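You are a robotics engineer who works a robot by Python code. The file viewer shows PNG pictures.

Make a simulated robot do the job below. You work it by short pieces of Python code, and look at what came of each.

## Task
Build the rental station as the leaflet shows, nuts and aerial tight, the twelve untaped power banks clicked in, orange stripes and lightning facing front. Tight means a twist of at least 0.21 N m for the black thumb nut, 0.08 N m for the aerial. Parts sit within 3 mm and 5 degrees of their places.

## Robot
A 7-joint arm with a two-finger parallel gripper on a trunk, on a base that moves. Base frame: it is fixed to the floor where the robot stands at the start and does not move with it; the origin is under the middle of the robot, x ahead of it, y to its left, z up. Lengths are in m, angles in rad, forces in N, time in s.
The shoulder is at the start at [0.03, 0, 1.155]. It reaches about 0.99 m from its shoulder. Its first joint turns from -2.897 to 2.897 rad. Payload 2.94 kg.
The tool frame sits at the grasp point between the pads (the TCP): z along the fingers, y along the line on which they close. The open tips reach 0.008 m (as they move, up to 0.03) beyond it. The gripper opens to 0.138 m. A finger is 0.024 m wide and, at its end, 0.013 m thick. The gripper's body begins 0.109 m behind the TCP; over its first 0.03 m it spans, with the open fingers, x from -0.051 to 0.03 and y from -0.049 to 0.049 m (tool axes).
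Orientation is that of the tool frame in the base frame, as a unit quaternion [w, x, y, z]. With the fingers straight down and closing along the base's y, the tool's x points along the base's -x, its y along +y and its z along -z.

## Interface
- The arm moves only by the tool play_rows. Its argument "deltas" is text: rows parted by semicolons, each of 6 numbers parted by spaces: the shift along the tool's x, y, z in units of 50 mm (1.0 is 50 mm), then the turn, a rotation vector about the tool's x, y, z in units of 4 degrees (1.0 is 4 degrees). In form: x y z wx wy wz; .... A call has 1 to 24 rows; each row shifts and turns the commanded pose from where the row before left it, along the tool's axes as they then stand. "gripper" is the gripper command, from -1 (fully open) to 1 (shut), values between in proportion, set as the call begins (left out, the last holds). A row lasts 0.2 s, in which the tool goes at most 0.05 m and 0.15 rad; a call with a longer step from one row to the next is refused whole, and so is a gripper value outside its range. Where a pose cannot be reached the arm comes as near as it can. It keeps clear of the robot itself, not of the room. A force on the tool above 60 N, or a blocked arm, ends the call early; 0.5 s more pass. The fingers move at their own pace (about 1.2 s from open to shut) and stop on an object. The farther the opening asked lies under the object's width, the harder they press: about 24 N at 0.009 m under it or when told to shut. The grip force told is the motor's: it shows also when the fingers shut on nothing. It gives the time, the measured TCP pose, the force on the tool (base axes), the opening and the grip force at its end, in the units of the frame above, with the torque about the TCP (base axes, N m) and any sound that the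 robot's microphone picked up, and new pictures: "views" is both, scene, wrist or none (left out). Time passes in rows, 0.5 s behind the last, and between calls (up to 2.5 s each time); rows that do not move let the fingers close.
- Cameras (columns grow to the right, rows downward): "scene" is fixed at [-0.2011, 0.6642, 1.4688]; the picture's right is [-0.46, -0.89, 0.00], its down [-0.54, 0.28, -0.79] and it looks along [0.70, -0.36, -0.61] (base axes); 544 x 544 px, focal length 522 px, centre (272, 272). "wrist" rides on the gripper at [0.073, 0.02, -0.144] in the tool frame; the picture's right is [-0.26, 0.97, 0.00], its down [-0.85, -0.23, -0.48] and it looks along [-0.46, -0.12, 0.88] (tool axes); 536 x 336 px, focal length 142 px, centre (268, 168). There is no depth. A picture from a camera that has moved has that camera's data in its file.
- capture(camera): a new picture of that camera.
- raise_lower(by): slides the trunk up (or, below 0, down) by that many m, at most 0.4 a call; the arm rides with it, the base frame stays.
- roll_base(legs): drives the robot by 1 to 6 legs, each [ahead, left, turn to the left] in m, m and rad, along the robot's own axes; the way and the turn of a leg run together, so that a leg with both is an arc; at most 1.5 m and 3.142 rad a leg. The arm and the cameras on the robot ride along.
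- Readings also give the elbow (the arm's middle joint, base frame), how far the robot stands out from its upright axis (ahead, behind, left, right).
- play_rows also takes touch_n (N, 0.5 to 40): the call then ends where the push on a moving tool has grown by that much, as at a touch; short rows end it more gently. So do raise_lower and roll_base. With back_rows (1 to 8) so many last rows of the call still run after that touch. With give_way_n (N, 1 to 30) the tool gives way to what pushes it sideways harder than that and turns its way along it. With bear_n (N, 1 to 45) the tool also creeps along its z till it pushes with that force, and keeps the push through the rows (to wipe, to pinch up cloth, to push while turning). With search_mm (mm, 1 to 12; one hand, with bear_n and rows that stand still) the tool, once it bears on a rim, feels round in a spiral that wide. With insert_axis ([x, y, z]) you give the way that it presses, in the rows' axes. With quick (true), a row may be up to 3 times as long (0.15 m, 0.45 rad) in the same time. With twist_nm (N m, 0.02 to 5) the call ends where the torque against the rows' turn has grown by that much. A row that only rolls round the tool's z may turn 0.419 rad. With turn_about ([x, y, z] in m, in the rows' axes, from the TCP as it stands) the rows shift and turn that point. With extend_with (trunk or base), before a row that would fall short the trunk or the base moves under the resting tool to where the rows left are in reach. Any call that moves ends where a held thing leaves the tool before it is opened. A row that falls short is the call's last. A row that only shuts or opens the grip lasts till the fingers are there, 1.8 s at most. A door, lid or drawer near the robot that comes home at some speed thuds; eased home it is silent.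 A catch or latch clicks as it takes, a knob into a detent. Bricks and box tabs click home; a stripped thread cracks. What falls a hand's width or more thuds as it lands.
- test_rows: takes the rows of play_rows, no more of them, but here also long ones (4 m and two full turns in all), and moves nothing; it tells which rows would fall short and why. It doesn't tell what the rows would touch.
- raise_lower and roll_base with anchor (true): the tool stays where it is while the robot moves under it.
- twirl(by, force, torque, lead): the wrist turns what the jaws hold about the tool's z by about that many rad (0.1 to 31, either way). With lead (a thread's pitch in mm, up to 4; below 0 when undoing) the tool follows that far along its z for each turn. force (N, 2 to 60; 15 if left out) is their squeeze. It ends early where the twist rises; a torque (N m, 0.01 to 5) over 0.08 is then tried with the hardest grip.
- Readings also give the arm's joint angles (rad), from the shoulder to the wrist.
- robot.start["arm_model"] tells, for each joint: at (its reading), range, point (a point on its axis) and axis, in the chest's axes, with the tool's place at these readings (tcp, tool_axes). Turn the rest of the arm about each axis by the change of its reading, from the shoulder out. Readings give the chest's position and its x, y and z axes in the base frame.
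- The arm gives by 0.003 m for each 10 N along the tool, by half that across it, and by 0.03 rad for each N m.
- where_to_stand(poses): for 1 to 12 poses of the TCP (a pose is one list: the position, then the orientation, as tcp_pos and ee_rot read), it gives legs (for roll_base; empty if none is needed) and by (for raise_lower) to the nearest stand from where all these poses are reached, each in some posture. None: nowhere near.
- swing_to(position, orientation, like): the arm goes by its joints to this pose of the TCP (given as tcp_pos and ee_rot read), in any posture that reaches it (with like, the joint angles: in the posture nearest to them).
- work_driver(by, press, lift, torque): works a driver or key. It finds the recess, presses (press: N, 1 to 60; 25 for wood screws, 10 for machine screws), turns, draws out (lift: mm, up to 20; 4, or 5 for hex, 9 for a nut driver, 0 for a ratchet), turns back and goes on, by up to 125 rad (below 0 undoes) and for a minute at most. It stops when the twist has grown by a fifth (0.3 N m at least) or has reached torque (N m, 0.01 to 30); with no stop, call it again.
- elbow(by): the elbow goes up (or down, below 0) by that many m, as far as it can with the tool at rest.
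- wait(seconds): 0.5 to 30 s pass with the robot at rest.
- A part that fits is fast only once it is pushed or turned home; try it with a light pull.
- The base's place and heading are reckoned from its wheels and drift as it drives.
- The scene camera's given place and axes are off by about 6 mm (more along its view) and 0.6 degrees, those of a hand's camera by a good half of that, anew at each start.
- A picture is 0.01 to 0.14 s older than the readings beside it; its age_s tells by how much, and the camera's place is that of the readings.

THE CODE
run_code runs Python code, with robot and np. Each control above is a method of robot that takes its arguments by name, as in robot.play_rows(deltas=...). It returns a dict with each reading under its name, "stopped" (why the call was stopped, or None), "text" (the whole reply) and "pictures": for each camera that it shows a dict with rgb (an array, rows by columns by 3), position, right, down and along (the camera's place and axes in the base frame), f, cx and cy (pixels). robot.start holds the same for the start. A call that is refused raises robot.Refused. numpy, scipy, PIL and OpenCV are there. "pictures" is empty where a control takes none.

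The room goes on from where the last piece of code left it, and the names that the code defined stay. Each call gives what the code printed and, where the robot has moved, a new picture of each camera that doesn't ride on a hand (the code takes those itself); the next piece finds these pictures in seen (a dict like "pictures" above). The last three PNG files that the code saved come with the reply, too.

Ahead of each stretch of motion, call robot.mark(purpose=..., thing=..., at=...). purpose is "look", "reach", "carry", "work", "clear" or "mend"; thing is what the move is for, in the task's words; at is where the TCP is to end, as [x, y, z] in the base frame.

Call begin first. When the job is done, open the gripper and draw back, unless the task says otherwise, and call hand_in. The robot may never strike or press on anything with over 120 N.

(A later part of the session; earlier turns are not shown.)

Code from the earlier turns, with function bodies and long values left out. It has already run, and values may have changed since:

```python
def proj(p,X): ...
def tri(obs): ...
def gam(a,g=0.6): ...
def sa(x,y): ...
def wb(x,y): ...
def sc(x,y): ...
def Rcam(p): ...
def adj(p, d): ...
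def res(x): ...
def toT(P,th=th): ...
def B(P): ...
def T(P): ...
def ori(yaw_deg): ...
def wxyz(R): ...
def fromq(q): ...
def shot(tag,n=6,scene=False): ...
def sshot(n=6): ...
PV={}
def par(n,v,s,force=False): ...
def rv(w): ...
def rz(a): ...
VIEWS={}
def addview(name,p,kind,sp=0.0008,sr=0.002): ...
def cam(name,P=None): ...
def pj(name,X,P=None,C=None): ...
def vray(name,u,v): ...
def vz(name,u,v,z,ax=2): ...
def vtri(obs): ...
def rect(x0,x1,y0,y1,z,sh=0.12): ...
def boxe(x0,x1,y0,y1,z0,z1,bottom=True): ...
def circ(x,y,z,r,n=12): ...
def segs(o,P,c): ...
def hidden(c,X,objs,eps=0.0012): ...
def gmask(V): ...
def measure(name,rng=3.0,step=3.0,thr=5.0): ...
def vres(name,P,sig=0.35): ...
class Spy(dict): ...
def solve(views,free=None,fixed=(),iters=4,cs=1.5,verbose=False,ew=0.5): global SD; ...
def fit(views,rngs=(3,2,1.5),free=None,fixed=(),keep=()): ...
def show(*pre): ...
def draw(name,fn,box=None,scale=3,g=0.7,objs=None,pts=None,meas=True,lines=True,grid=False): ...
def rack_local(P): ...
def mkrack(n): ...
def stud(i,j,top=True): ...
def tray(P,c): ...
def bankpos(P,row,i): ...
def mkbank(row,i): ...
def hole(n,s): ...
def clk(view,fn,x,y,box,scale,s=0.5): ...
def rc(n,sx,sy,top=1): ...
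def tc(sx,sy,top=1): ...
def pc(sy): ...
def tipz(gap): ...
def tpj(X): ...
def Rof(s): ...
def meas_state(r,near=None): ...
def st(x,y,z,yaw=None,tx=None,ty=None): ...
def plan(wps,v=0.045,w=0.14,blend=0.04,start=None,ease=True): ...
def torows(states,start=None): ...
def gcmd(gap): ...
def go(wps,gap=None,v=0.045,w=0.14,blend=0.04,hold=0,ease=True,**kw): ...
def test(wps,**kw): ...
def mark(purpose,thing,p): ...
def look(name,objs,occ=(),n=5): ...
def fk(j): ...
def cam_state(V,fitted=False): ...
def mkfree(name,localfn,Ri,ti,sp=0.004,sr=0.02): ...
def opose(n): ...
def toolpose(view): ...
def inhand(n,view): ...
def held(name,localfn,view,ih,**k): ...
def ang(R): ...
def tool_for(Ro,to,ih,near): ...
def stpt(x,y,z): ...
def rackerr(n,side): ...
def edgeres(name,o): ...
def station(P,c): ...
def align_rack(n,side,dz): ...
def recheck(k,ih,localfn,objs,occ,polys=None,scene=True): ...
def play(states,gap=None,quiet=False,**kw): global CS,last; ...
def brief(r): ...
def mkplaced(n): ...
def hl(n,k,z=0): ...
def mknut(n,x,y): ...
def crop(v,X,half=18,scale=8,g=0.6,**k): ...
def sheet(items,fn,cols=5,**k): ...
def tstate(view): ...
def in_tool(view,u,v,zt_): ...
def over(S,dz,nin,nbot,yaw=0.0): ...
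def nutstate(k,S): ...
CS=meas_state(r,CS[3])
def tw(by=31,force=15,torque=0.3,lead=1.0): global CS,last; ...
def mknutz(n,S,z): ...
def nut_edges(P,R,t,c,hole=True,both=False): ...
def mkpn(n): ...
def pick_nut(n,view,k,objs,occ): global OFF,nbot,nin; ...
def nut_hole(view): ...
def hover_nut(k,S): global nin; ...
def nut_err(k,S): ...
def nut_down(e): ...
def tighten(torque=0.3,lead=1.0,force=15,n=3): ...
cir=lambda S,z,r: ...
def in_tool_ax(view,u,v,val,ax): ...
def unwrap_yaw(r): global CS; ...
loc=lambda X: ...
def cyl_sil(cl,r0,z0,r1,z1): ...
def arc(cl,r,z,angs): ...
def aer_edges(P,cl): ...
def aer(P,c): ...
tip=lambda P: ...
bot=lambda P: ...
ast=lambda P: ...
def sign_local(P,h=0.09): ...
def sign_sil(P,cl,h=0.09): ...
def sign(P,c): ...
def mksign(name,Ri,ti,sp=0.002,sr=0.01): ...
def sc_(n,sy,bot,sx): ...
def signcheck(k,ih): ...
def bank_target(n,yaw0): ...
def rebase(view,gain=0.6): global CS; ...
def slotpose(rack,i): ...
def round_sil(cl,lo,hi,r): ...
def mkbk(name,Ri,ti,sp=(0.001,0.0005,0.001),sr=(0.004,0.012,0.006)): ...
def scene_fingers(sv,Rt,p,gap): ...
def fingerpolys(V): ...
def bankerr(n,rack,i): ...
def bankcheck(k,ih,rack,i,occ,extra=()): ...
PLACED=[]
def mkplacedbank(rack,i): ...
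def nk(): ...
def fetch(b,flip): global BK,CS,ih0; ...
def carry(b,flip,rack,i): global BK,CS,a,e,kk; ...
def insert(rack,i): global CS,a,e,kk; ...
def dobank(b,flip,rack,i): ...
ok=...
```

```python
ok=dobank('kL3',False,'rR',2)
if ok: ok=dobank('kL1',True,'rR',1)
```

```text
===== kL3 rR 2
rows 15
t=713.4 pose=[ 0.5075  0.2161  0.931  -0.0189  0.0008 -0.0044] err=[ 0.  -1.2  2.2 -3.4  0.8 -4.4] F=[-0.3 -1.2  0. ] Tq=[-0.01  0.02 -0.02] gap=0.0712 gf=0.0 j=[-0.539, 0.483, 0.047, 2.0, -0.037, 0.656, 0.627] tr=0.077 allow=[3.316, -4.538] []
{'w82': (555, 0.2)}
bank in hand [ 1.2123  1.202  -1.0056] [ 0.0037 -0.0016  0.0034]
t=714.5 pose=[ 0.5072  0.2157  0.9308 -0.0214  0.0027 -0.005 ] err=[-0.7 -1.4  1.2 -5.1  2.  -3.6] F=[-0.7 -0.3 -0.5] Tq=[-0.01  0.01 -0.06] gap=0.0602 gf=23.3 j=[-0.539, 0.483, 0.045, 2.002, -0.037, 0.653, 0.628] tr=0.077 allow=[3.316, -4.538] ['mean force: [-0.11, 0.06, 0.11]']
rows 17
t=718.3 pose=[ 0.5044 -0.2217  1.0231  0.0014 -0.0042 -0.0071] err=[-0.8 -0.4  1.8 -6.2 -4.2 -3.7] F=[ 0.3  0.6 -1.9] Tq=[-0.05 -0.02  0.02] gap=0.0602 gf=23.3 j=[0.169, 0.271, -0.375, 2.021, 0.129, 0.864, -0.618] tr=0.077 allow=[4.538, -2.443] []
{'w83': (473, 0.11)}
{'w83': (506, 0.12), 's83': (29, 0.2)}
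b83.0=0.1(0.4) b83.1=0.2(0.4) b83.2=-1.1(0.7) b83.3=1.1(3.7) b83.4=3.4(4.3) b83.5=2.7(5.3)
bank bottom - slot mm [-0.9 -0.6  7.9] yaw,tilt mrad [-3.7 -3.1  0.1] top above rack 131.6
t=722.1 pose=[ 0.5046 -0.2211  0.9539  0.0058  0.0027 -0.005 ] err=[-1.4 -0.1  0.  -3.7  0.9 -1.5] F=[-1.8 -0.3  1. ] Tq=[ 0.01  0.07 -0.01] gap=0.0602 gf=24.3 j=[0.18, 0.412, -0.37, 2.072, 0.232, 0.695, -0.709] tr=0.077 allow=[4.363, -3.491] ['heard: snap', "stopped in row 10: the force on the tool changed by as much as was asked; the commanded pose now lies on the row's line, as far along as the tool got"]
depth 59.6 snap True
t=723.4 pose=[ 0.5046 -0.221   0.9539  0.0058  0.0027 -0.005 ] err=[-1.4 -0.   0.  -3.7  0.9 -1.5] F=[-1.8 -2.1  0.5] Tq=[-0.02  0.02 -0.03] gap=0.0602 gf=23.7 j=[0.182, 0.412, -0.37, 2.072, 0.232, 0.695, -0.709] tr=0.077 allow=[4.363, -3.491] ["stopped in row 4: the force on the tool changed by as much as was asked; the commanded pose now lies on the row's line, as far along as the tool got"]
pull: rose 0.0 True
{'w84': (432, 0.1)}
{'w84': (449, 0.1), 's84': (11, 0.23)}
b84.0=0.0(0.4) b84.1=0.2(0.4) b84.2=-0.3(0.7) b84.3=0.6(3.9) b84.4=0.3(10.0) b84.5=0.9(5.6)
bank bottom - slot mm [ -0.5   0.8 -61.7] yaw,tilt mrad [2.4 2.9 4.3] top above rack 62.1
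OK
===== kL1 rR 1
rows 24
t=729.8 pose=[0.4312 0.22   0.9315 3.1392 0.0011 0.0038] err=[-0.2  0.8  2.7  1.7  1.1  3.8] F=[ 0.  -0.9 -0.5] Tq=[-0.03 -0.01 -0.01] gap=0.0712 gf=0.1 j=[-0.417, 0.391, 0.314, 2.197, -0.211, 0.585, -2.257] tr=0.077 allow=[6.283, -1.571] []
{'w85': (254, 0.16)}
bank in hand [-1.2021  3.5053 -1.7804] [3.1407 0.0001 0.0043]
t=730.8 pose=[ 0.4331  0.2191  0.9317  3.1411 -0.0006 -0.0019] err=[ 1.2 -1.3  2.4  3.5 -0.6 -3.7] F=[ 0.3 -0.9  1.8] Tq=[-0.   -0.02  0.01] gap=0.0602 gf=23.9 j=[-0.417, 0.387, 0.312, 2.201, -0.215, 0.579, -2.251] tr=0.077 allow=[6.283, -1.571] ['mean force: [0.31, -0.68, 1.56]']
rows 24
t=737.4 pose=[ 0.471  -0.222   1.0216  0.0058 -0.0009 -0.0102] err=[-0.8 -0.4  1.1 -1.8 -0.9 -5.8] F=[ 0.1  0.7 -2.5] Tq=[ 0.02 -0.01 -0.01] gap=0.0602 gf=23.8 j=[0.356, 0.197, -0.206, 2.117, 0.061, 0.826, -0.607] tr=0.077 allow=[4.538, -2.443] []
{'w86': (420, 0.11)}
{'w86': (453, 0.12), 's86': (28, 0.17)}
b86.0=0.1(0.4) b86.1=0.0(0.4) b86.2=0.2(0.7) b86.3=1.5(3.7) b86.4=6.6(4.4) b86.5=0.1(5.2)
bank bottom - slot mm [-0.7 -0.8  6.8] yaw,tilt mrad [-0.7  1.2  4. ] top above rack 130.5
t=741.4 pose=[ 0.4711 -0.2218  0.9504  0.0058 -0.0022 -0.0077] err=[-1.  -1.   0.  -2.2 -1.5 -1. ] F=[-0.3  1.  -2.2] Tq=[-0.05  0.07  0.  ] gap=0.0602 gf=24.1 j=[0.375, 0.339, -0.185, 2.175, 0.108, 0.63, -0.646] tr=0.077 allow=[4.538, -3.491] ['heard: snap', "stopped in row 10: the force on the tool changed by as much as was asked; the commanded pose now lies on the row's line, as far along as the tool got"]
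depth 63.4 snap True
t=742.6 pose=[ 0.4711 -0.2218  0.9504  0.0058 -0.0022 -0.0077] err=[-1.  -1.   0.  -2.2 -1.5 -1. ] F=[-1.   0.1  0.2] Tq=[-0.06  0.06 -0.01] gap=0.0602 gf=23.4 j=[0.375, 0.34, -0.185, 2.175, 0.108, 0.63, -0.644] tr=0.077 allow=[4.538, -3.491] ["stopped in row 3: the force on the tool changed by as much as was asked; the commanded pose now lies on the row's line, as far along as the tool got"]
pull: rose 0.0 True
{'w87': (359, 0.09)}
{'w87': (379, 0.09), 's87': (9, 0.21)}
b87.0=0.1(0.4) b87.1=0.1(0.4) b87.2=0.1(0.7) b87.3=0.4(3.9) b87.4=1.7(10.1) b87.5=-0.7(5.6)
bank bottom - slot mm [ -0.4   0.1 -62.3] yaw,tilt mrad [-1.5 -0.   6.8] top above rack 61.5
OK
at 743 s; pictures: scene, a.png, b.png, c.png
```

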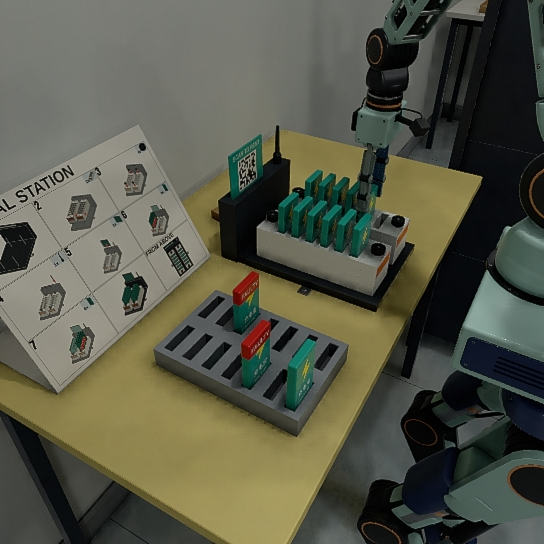

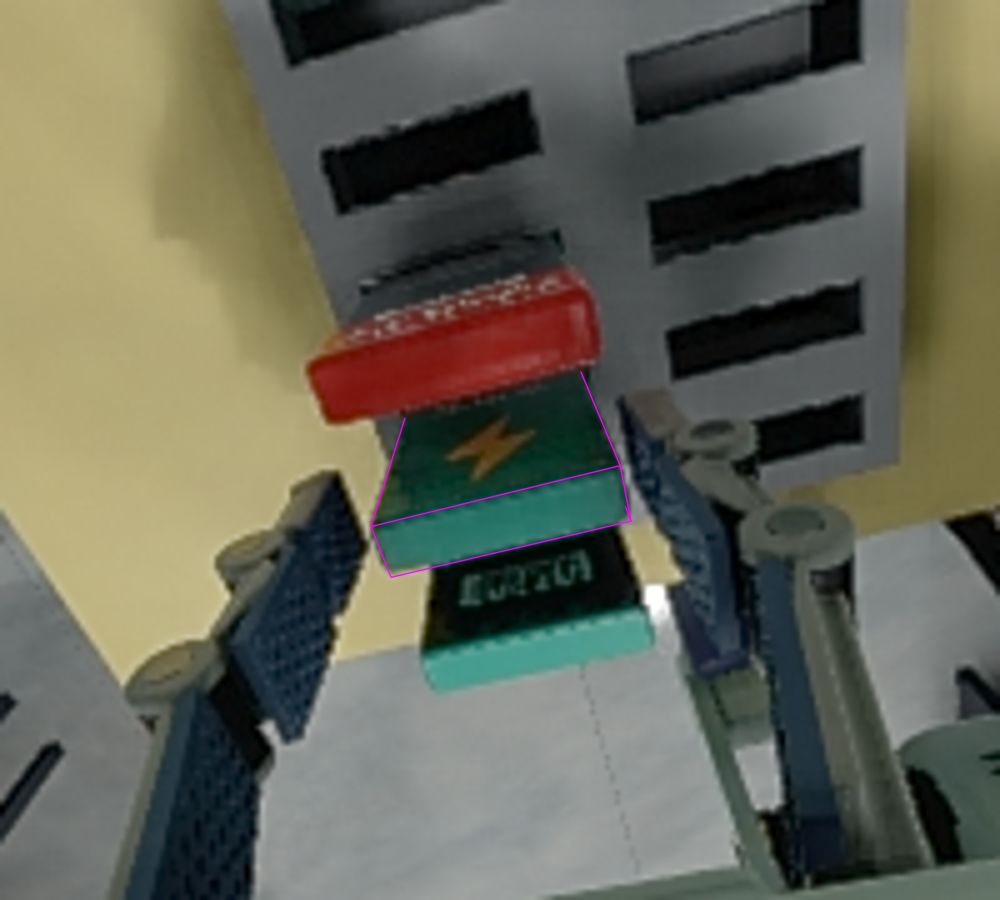

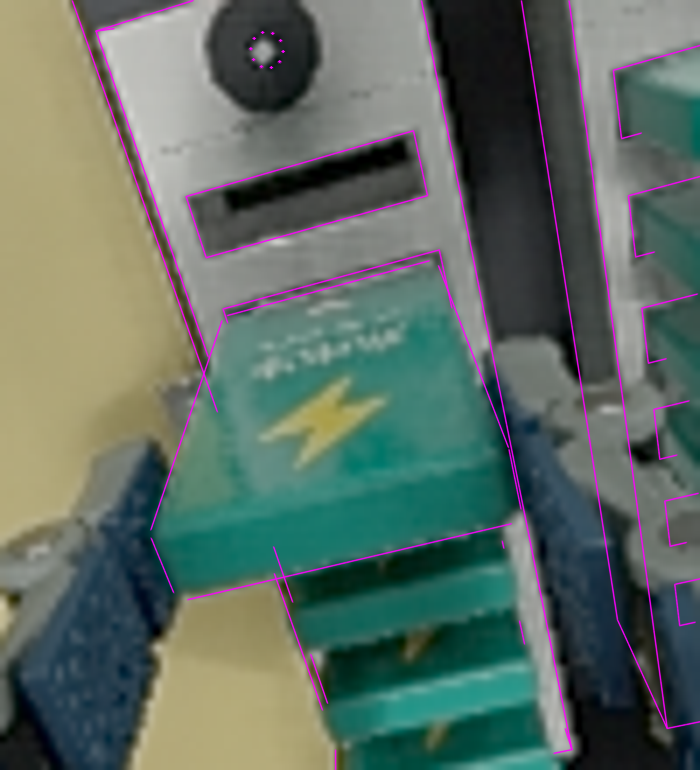

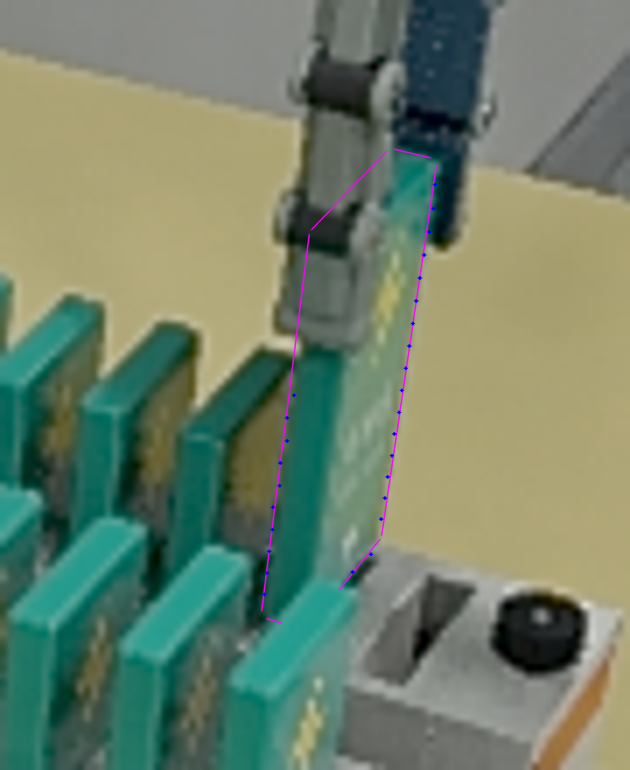

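```python
ok=dobank('kL0',False,'rR',0)
```

```text
===== kL0 rR 0
rows 15
t=746.6 pose=[ 0.3917  0.2166  0.9296 -0.0151 -0.0023 -0.0077] err=[-1.8 -1.7  0.8  2.  -2.3 -7.7] F=[ 0.5 -0.3  0.1] Tq=[-0.01 -0.02 -0.02] gap=0.0712 gf=0.0 j=[-0.464, 0.326, 0.332, 2.309, -0.218, 0.529, 0.981] tr=0.077 allow=[3.142, -4.887] []
{'w88': (299, 0.14)}
bank in hand [-0.7345  2.427  -2.2234] [-0.0013  0.0006  0.0062]
t=747.6 pose=[ 0.3917  0.2172  0.9298 -0.017  -0.0048 -0.009 ] err=[-1.5 -0.4  0.7 -0.2 -4.5 -6.5] F=[0.4 0.4 3. ] Tq=[-0.06  0.06  0.02] gap=0.0599 gf=23.4 j=[-0.468, 0.326, 0.33, 2.307, -0.22, 0.531, 0.984] tr=0.077 allow=[3.142, -4.887] ['mean force: [-0.01, 0.3, 1.79]']
rows 17
t=751.3 pose=[ 0.4418 -0.2216  1.0199  0.0096  0.0016 -0.0088] err=[ 0.4  0.2 -0.2  2.   1.6 -2.6] F=[-0.5 -0.2 -0.9] Tq=[ 0.01 -0.01  0.  ] gap=0.0599 gf=24.1 j=[0.134, 0.155, -0.482, 2.196, 0.108, 0.806, -0.696] tr=0.077 allow=[4.712, -2.443] []
{'w89': (460, 0.1)}
{'w89': (492, 0.11), 's89': (30, 0.2)}
b89.0=0.6(0.4) b89.1=0.0(0.4) b89.2=-0.3(0.6) b89.3=0.5(3.7) b89.4=6.3(4.6) b89.5=1.4(5.2)
bank bottom - slot mm [1.3 0.7 5.2] yaw,tilt mrad [4.1 1.8 3.6] top above rack 129.0
t=755.4 pose=[ 0.4413 -0.2227  0.9519  0.0096 -0.0022 -0.0077] err=[ 1.3 -0.4  0.   4.1 -1.2  0.6] F=[ 1.  -0.4  0.1] Tq=[-0.16 -0.03 -0.04] gap=0.0599 gf=23.8 j=[0.195, 0.307, -0.431, 2.26, 0.229, 0.604, -0.808] tr=0.077 allow=[4.538, -3.491] ['heard: snap', "stopped in row 11: the force on the tool changed by as much as was asked; the commanded pose now lies on the row's line, as far along as the tool got"]
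depth 63.0 snap True
t=756.3 pose=[ 0.4413 -0.2227  0.9519  0.0096 -0.0022 -0.0077] err=[ 1.3 -0.4  0.   4.1 -1.2  0.6] F=[ 2.7  1.3 -2.1] Tq=[-0.14 -0.04  0.  ] gap=0.0599 gf=24.2 j=[0.197, 0.305, -0.431, 2.262, 0.23, 0.604, -0.808] tr=0.077 allow=[4.538, -3.491] ["stopped in row 2: the force on the tool changed by as much as was asked; the commanded pose now lies on the row's line, as far along as the tool got"]
pull: rose 0.0 True
{'w90': (410, 0.11)}
{'w90': (426, 0.11), 's90': (8, 0.15)}
b90.0=-0.0(0.4) b90.1=0.1(0.5) b90.2=0.2(0.7) b90.3=0.4(3.9) b90.4=-0.5(10.3) b90.5=-1.3(5.6)
bank bottom - slot mm [  0.2   0.1 -62.7] yaw,tilt mrad [ 1.8 -1.3  4.7] top above rack 61.0
OK
at 756 s; pictures: scene, a.png, b.png, c.png
```

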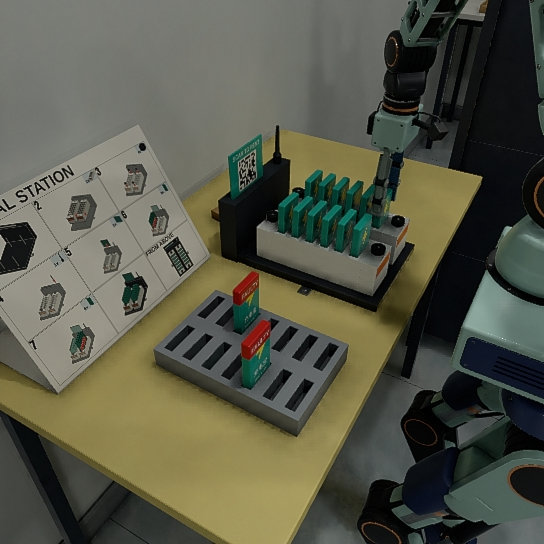

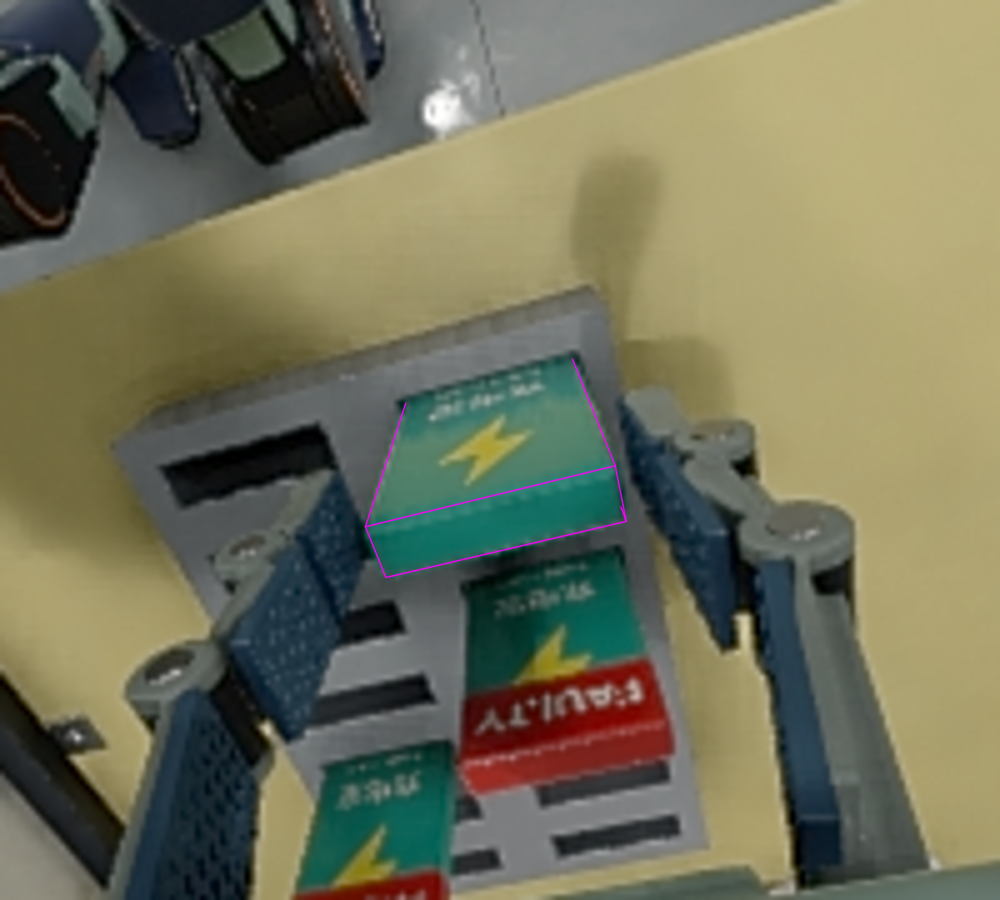

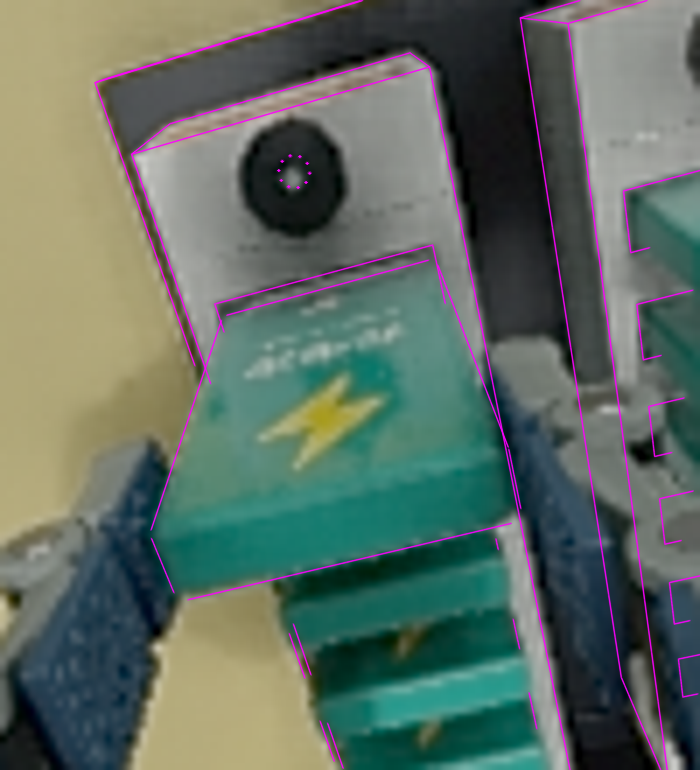

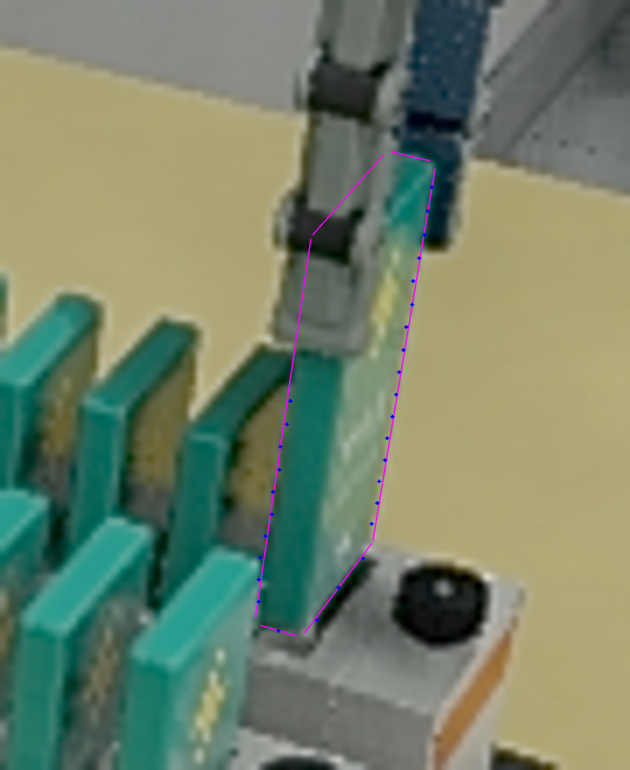

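```python
mark('clear','power bank',[0.42,-0.18,1.12])
play([CS],gap=0.072,quiet=True)
r=go([st(CS[0],CS[1],1.0,None,0,0)],quiet=True)
r=go([st(0.42,-0.18,1.12,0,0,0)],gap=0.138,hold=2)
for n in PLACED: mkbk(n,*opose(n),(0.001,0.001,0.003),(0.008,0.012,0.008))
mksign('gF',rz(PV['st.a']),stpt(0.1849,0.0346,PV['d.hw']+PV['d.gh']-0.0197),0.003,0.03)
look('wF',['station','rL','rR','tray'],occ=PLACED+['gF']);fit(['wF'],rngs=(2.5,1.5),free=['wF.'])
VIEWS['wF']['objs']+=PLACED+['gF'];VIEWS['wF']['occ']=[]
for n,(i,j) in {'pFL':(-1,1),'pFR':(-1,-1),'pBL':(1,1),'pBR':(1,-1)}.items():
    S=stud(i,j)(PV);par(n+'.x',S[0],0.0003,True);par(n+'.y',S[1],0.0003,True);par(n+'.z',0.907,0.003,True);mkpn(n)
V=addview('sF',sshot(10),'s');V['objs']=PLACED+['gF','pFL','pFR','pBL','pBR','station','tray','rL','rR']
fit(['wF','sF'],rngs=(2,1.5),free=['prL','prR','gF.','pF','pB'])
for n in PLACED:
    print(n,end=' ');bankerr(n,n[1:3],int(n[3]))
R,t=opose('gF');print('sign top centre',loc(t)*1000,ang(R)*1000)
print('nut tops above rack',[round((PV[n+'.z']-0.8914)*1000,1) for n in ('pFL','pFR','pBL','pBR')])
print('racks',[(loc(opose(n)[1])*1000).round(1) for n in ('rL','rR')])
draw('sF','a.png',(200,110,430,320),6,0.75,lines=False,meas=False);draw('wF','b.png',(150,60,400,260),6,0.75,lines=False,meas=False);draw('sF','c.png',(130,110,430,450),4,0.75,meas=False)
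```

```text
t=759.2 pose=[ 0.4184 -0.1798  1.119   0.0014 -0.0019  0.0006] err=[-1.6  0.2 -1.   1.4 -1.9  0.6] F=[-0.8 -0.1 -0.2] Tq=[ 0.02 -0.    0.  ] gap=0.1373 gf=0.0 j=[0.054, -0.133, -0.417, 2.157, -0.063, 1.107, -0.443] tr=0.077 allow=[2.269, -2.618] ['mean force: [-0.33, 0.21, 0.59]']
{'wF': (426, 0.19)}
{'wF': (540, 0.19), 'sF': (912, 0.15)}
prL5 bank bottom - slot mm [  0.3   0.1 -61.8] yaw,tilt mrad [ 0.7  0.2 -0.6] top above rack 62.0
prL4 bank bottom - slot mm [  0.3   0.1 -61.9] yaw,tilt mrad [-0.2  0.5 -2.3] top above rack 61.9
prL3 bank bottom - slot mm [  0.2  -0.1 -61.8] yaw,tilt mrad [ 1.3 -0.2 -0.6] top above rack 62.0
prL2 bank bottom - slot mm [  0.2  -0.4 -62.2] yaw,tilt mrad [ 0.4 -0.1 -0.2] top above rack 61.5
prL1 bank bottom - slot mm [ -0.2  -0.8 -62.6] yaw,tilt mrad [ 1.6 -1.4  1.5] top above rack 61.2
prL0 bank bottom - slot mm [ -0.4   0.3 -62.2] yaw,tilt mrad [0.9 1.2 0. ] top above rack 61.6
prR5 bank bottom - slot mm [ -0.1  -0.1 -62.3] yaw,tilt mrad [ 2.2 -0.   0.6] top above rack 61.5
prR4 bank bottom - slot mm [  0.4   0.2 -63.1] yaw,tilt mrad [ 0.1 -0.  -0.5] top above rack 60.7
prR3 bank bottom - slot mm [ -0.2  -0.1 -62.7] yaw,tilt mrad [ 1.8 -0.   2.1] top above rack 61.1
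prR2 bank bottom - slot mm [ -0.1  -0.1 -62.9] yaw,tilt mrad [ 2.9 -0.6  2.7] top above rack 60.8
prR1 bank bottom - slot mm [  0.2   0.2 -63.3] yaw,tilt mrad [ 1.8  0.3 -0.6] top above rack 60.4
prR0 bank bottom - slot mm [  0.6   0.2 -63.8] yaw,tilt mrad [ 1.2  0.2 -4.3] top above rack 60.0
sign top centre [187.7287  35.3617 228.6838] [15.9088 -4.2486 23.1478]
nut tops above rack [15.9, 15.8, 15.8, 16.0]
racks [array([ 0.9, 55.7, 88.9]), array([  1.1, -56.6,  89. ])]
at 759 s; pictures: scene, a.png, b.png, c.png
```

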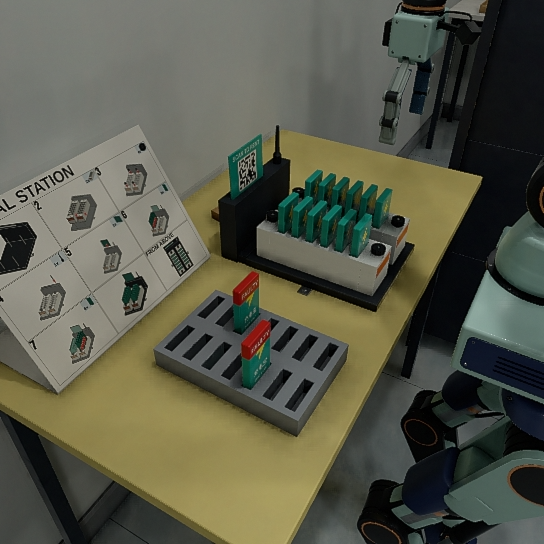

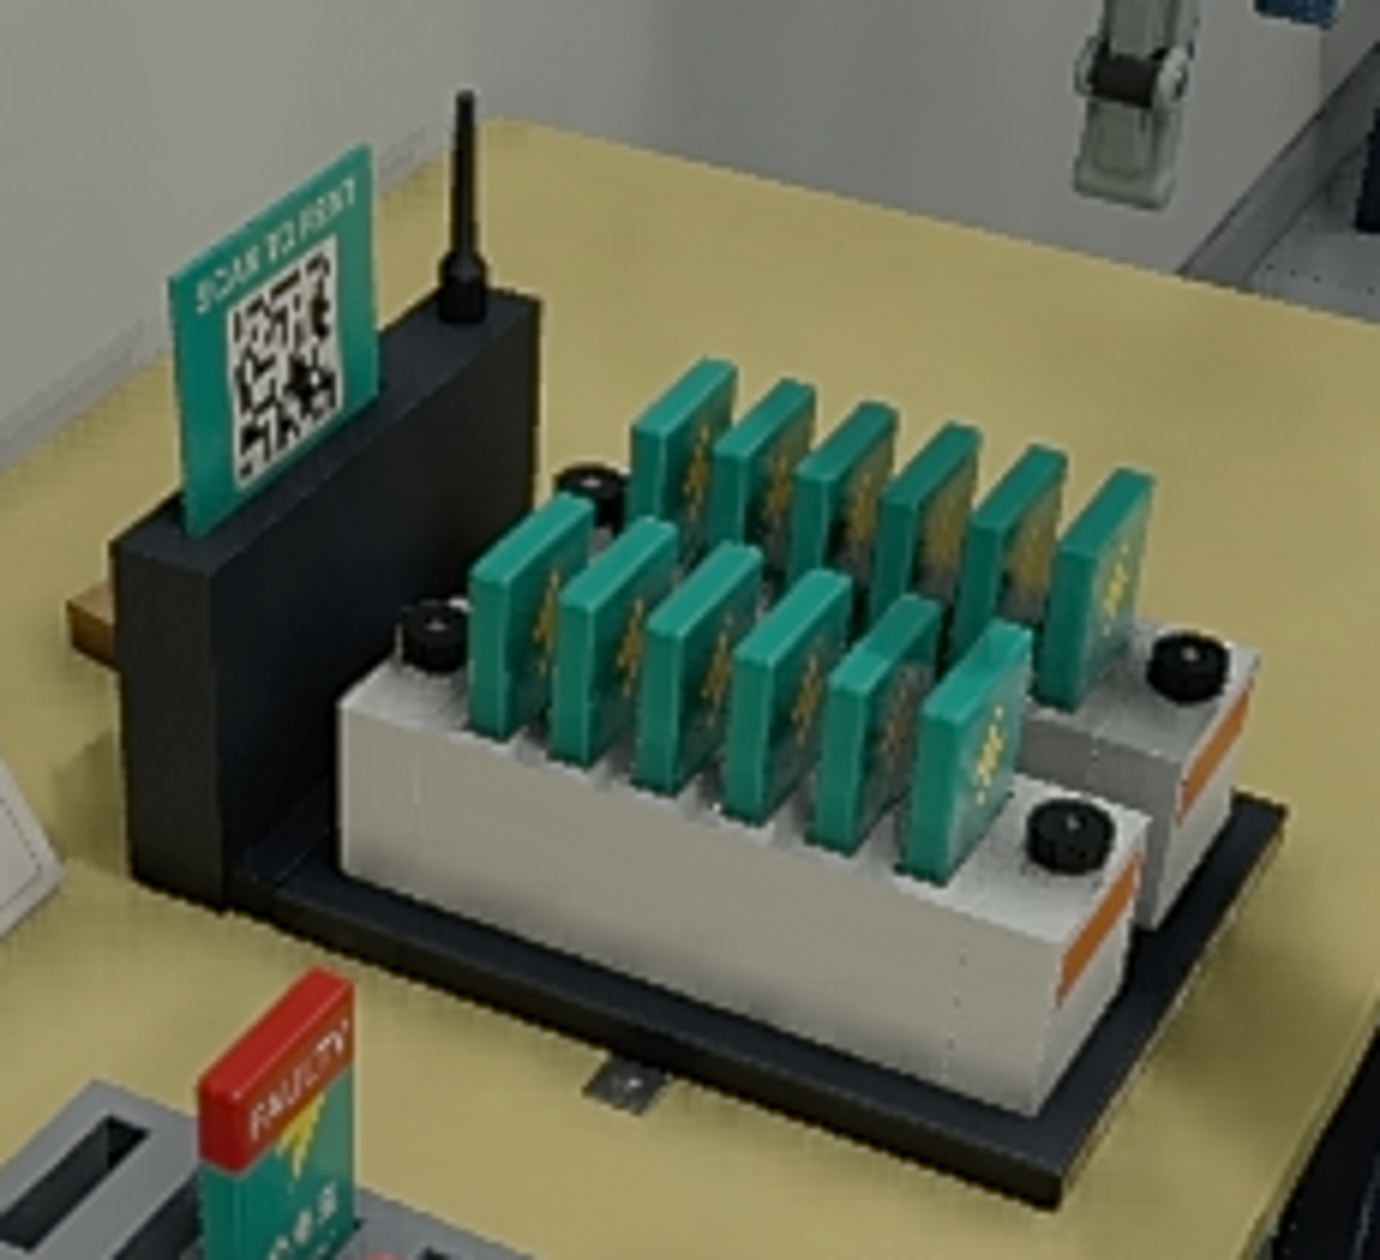

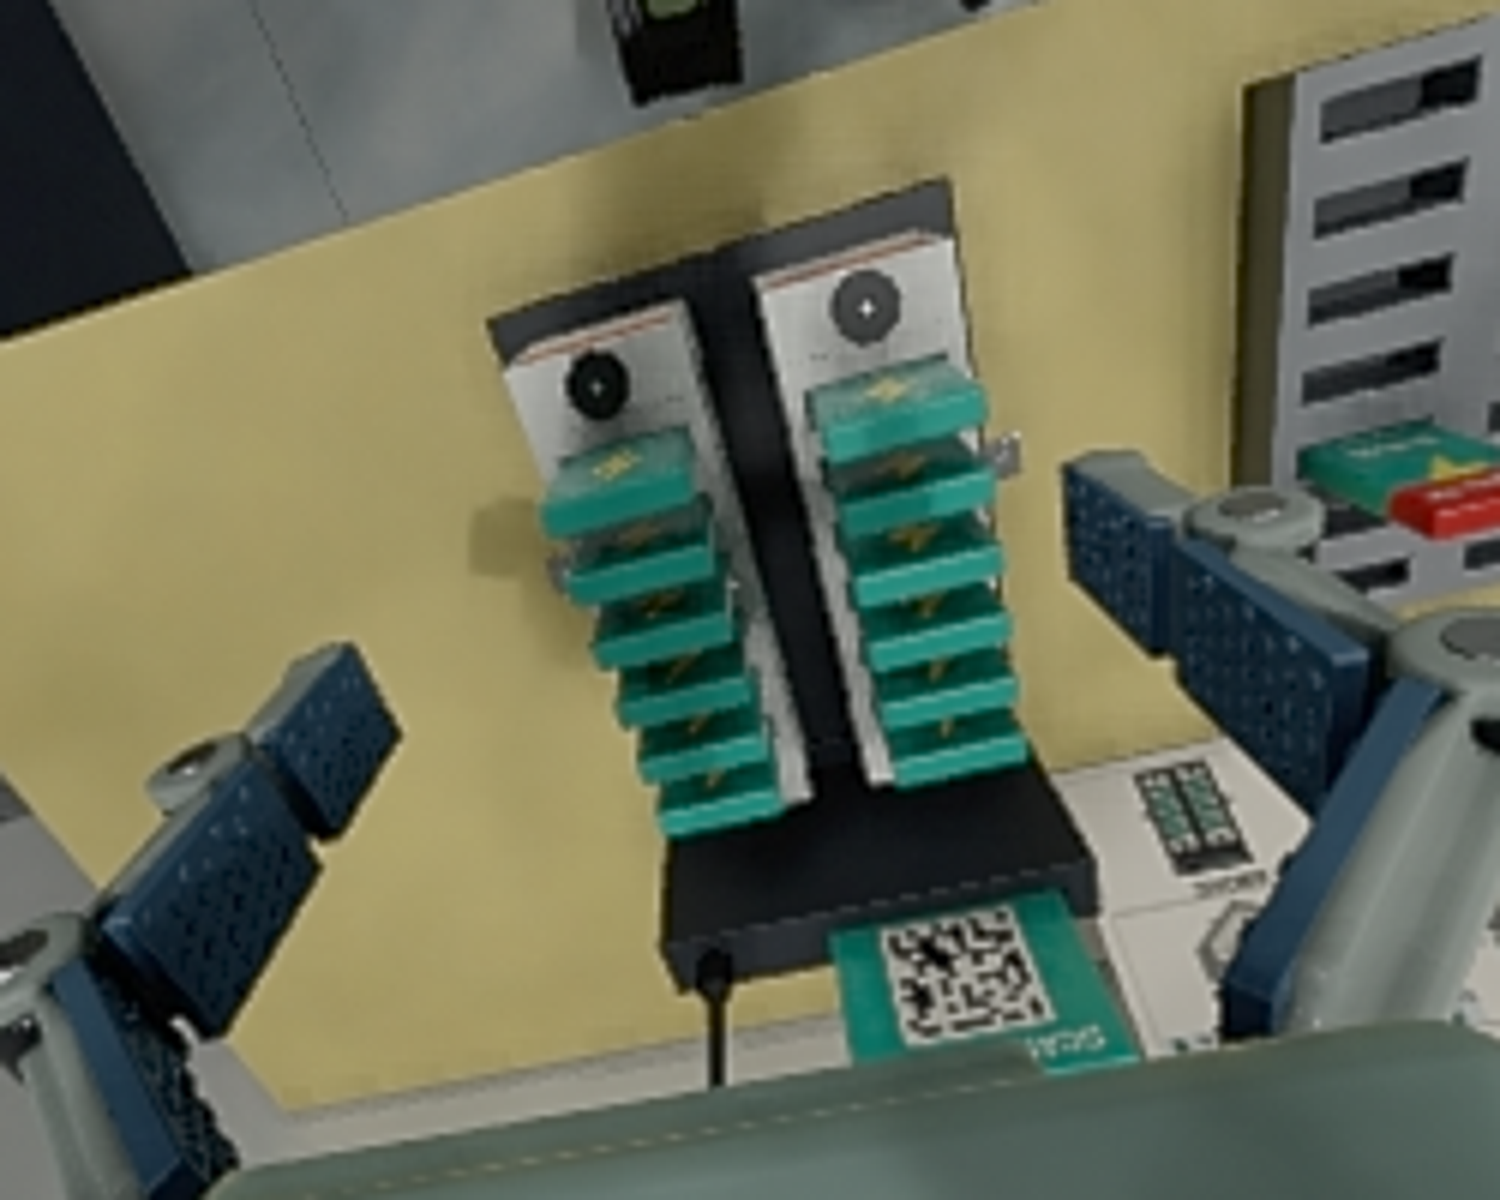

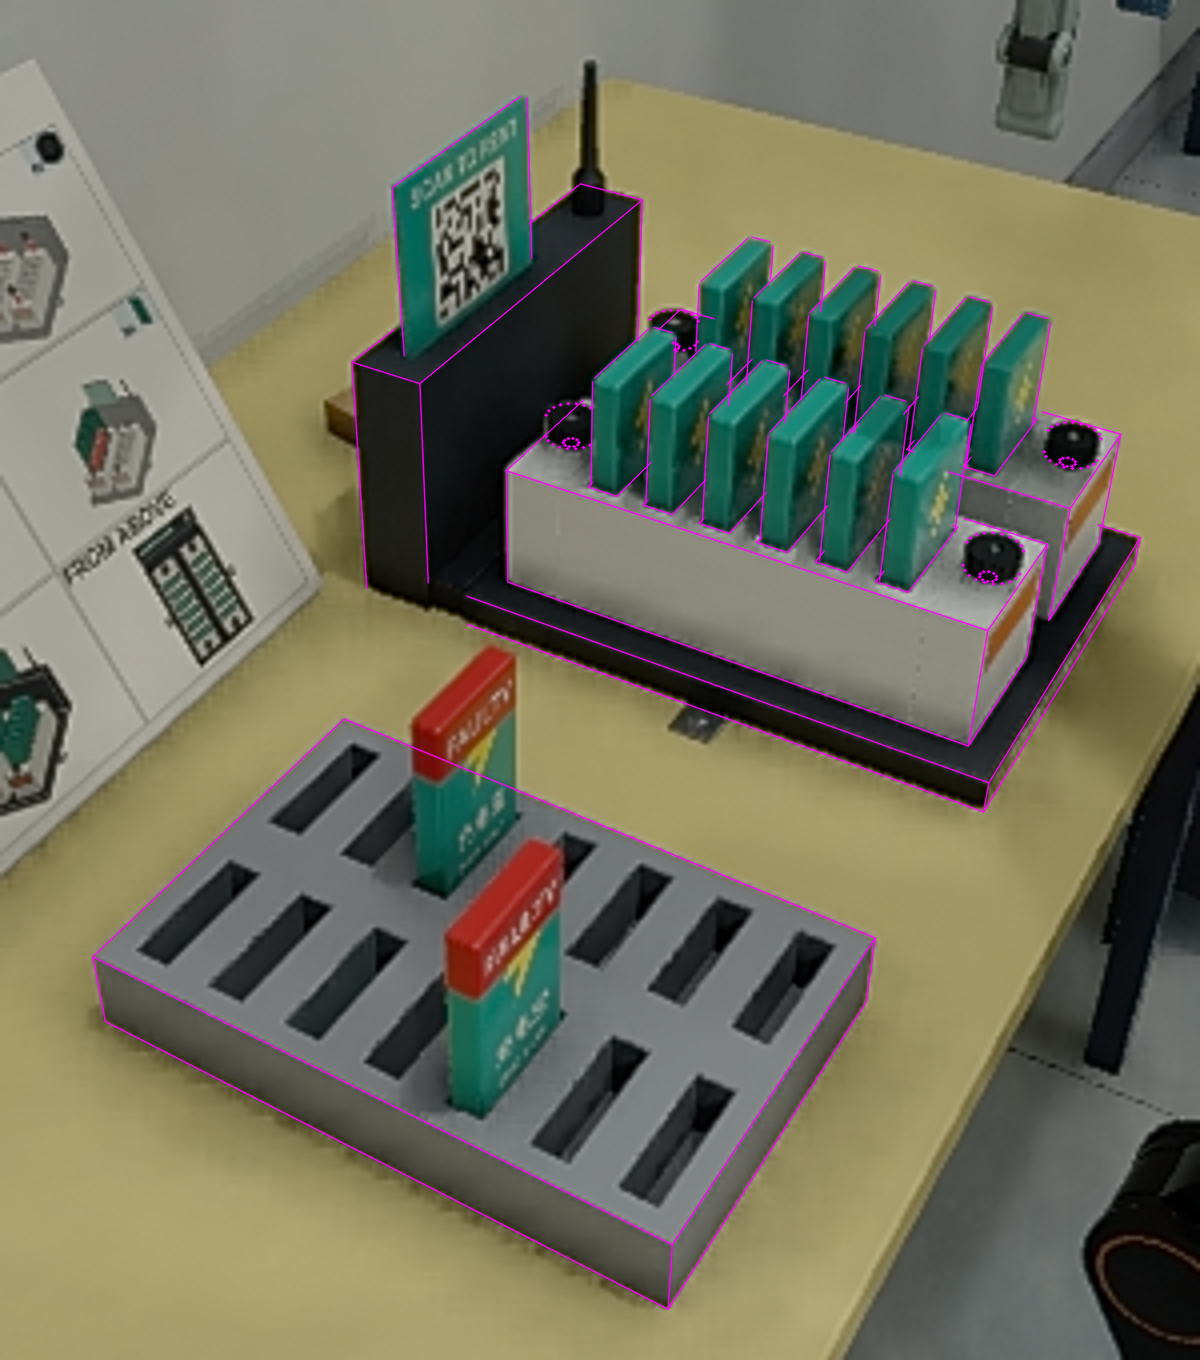

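Request:
hand_in()

```text
Handed in.
```

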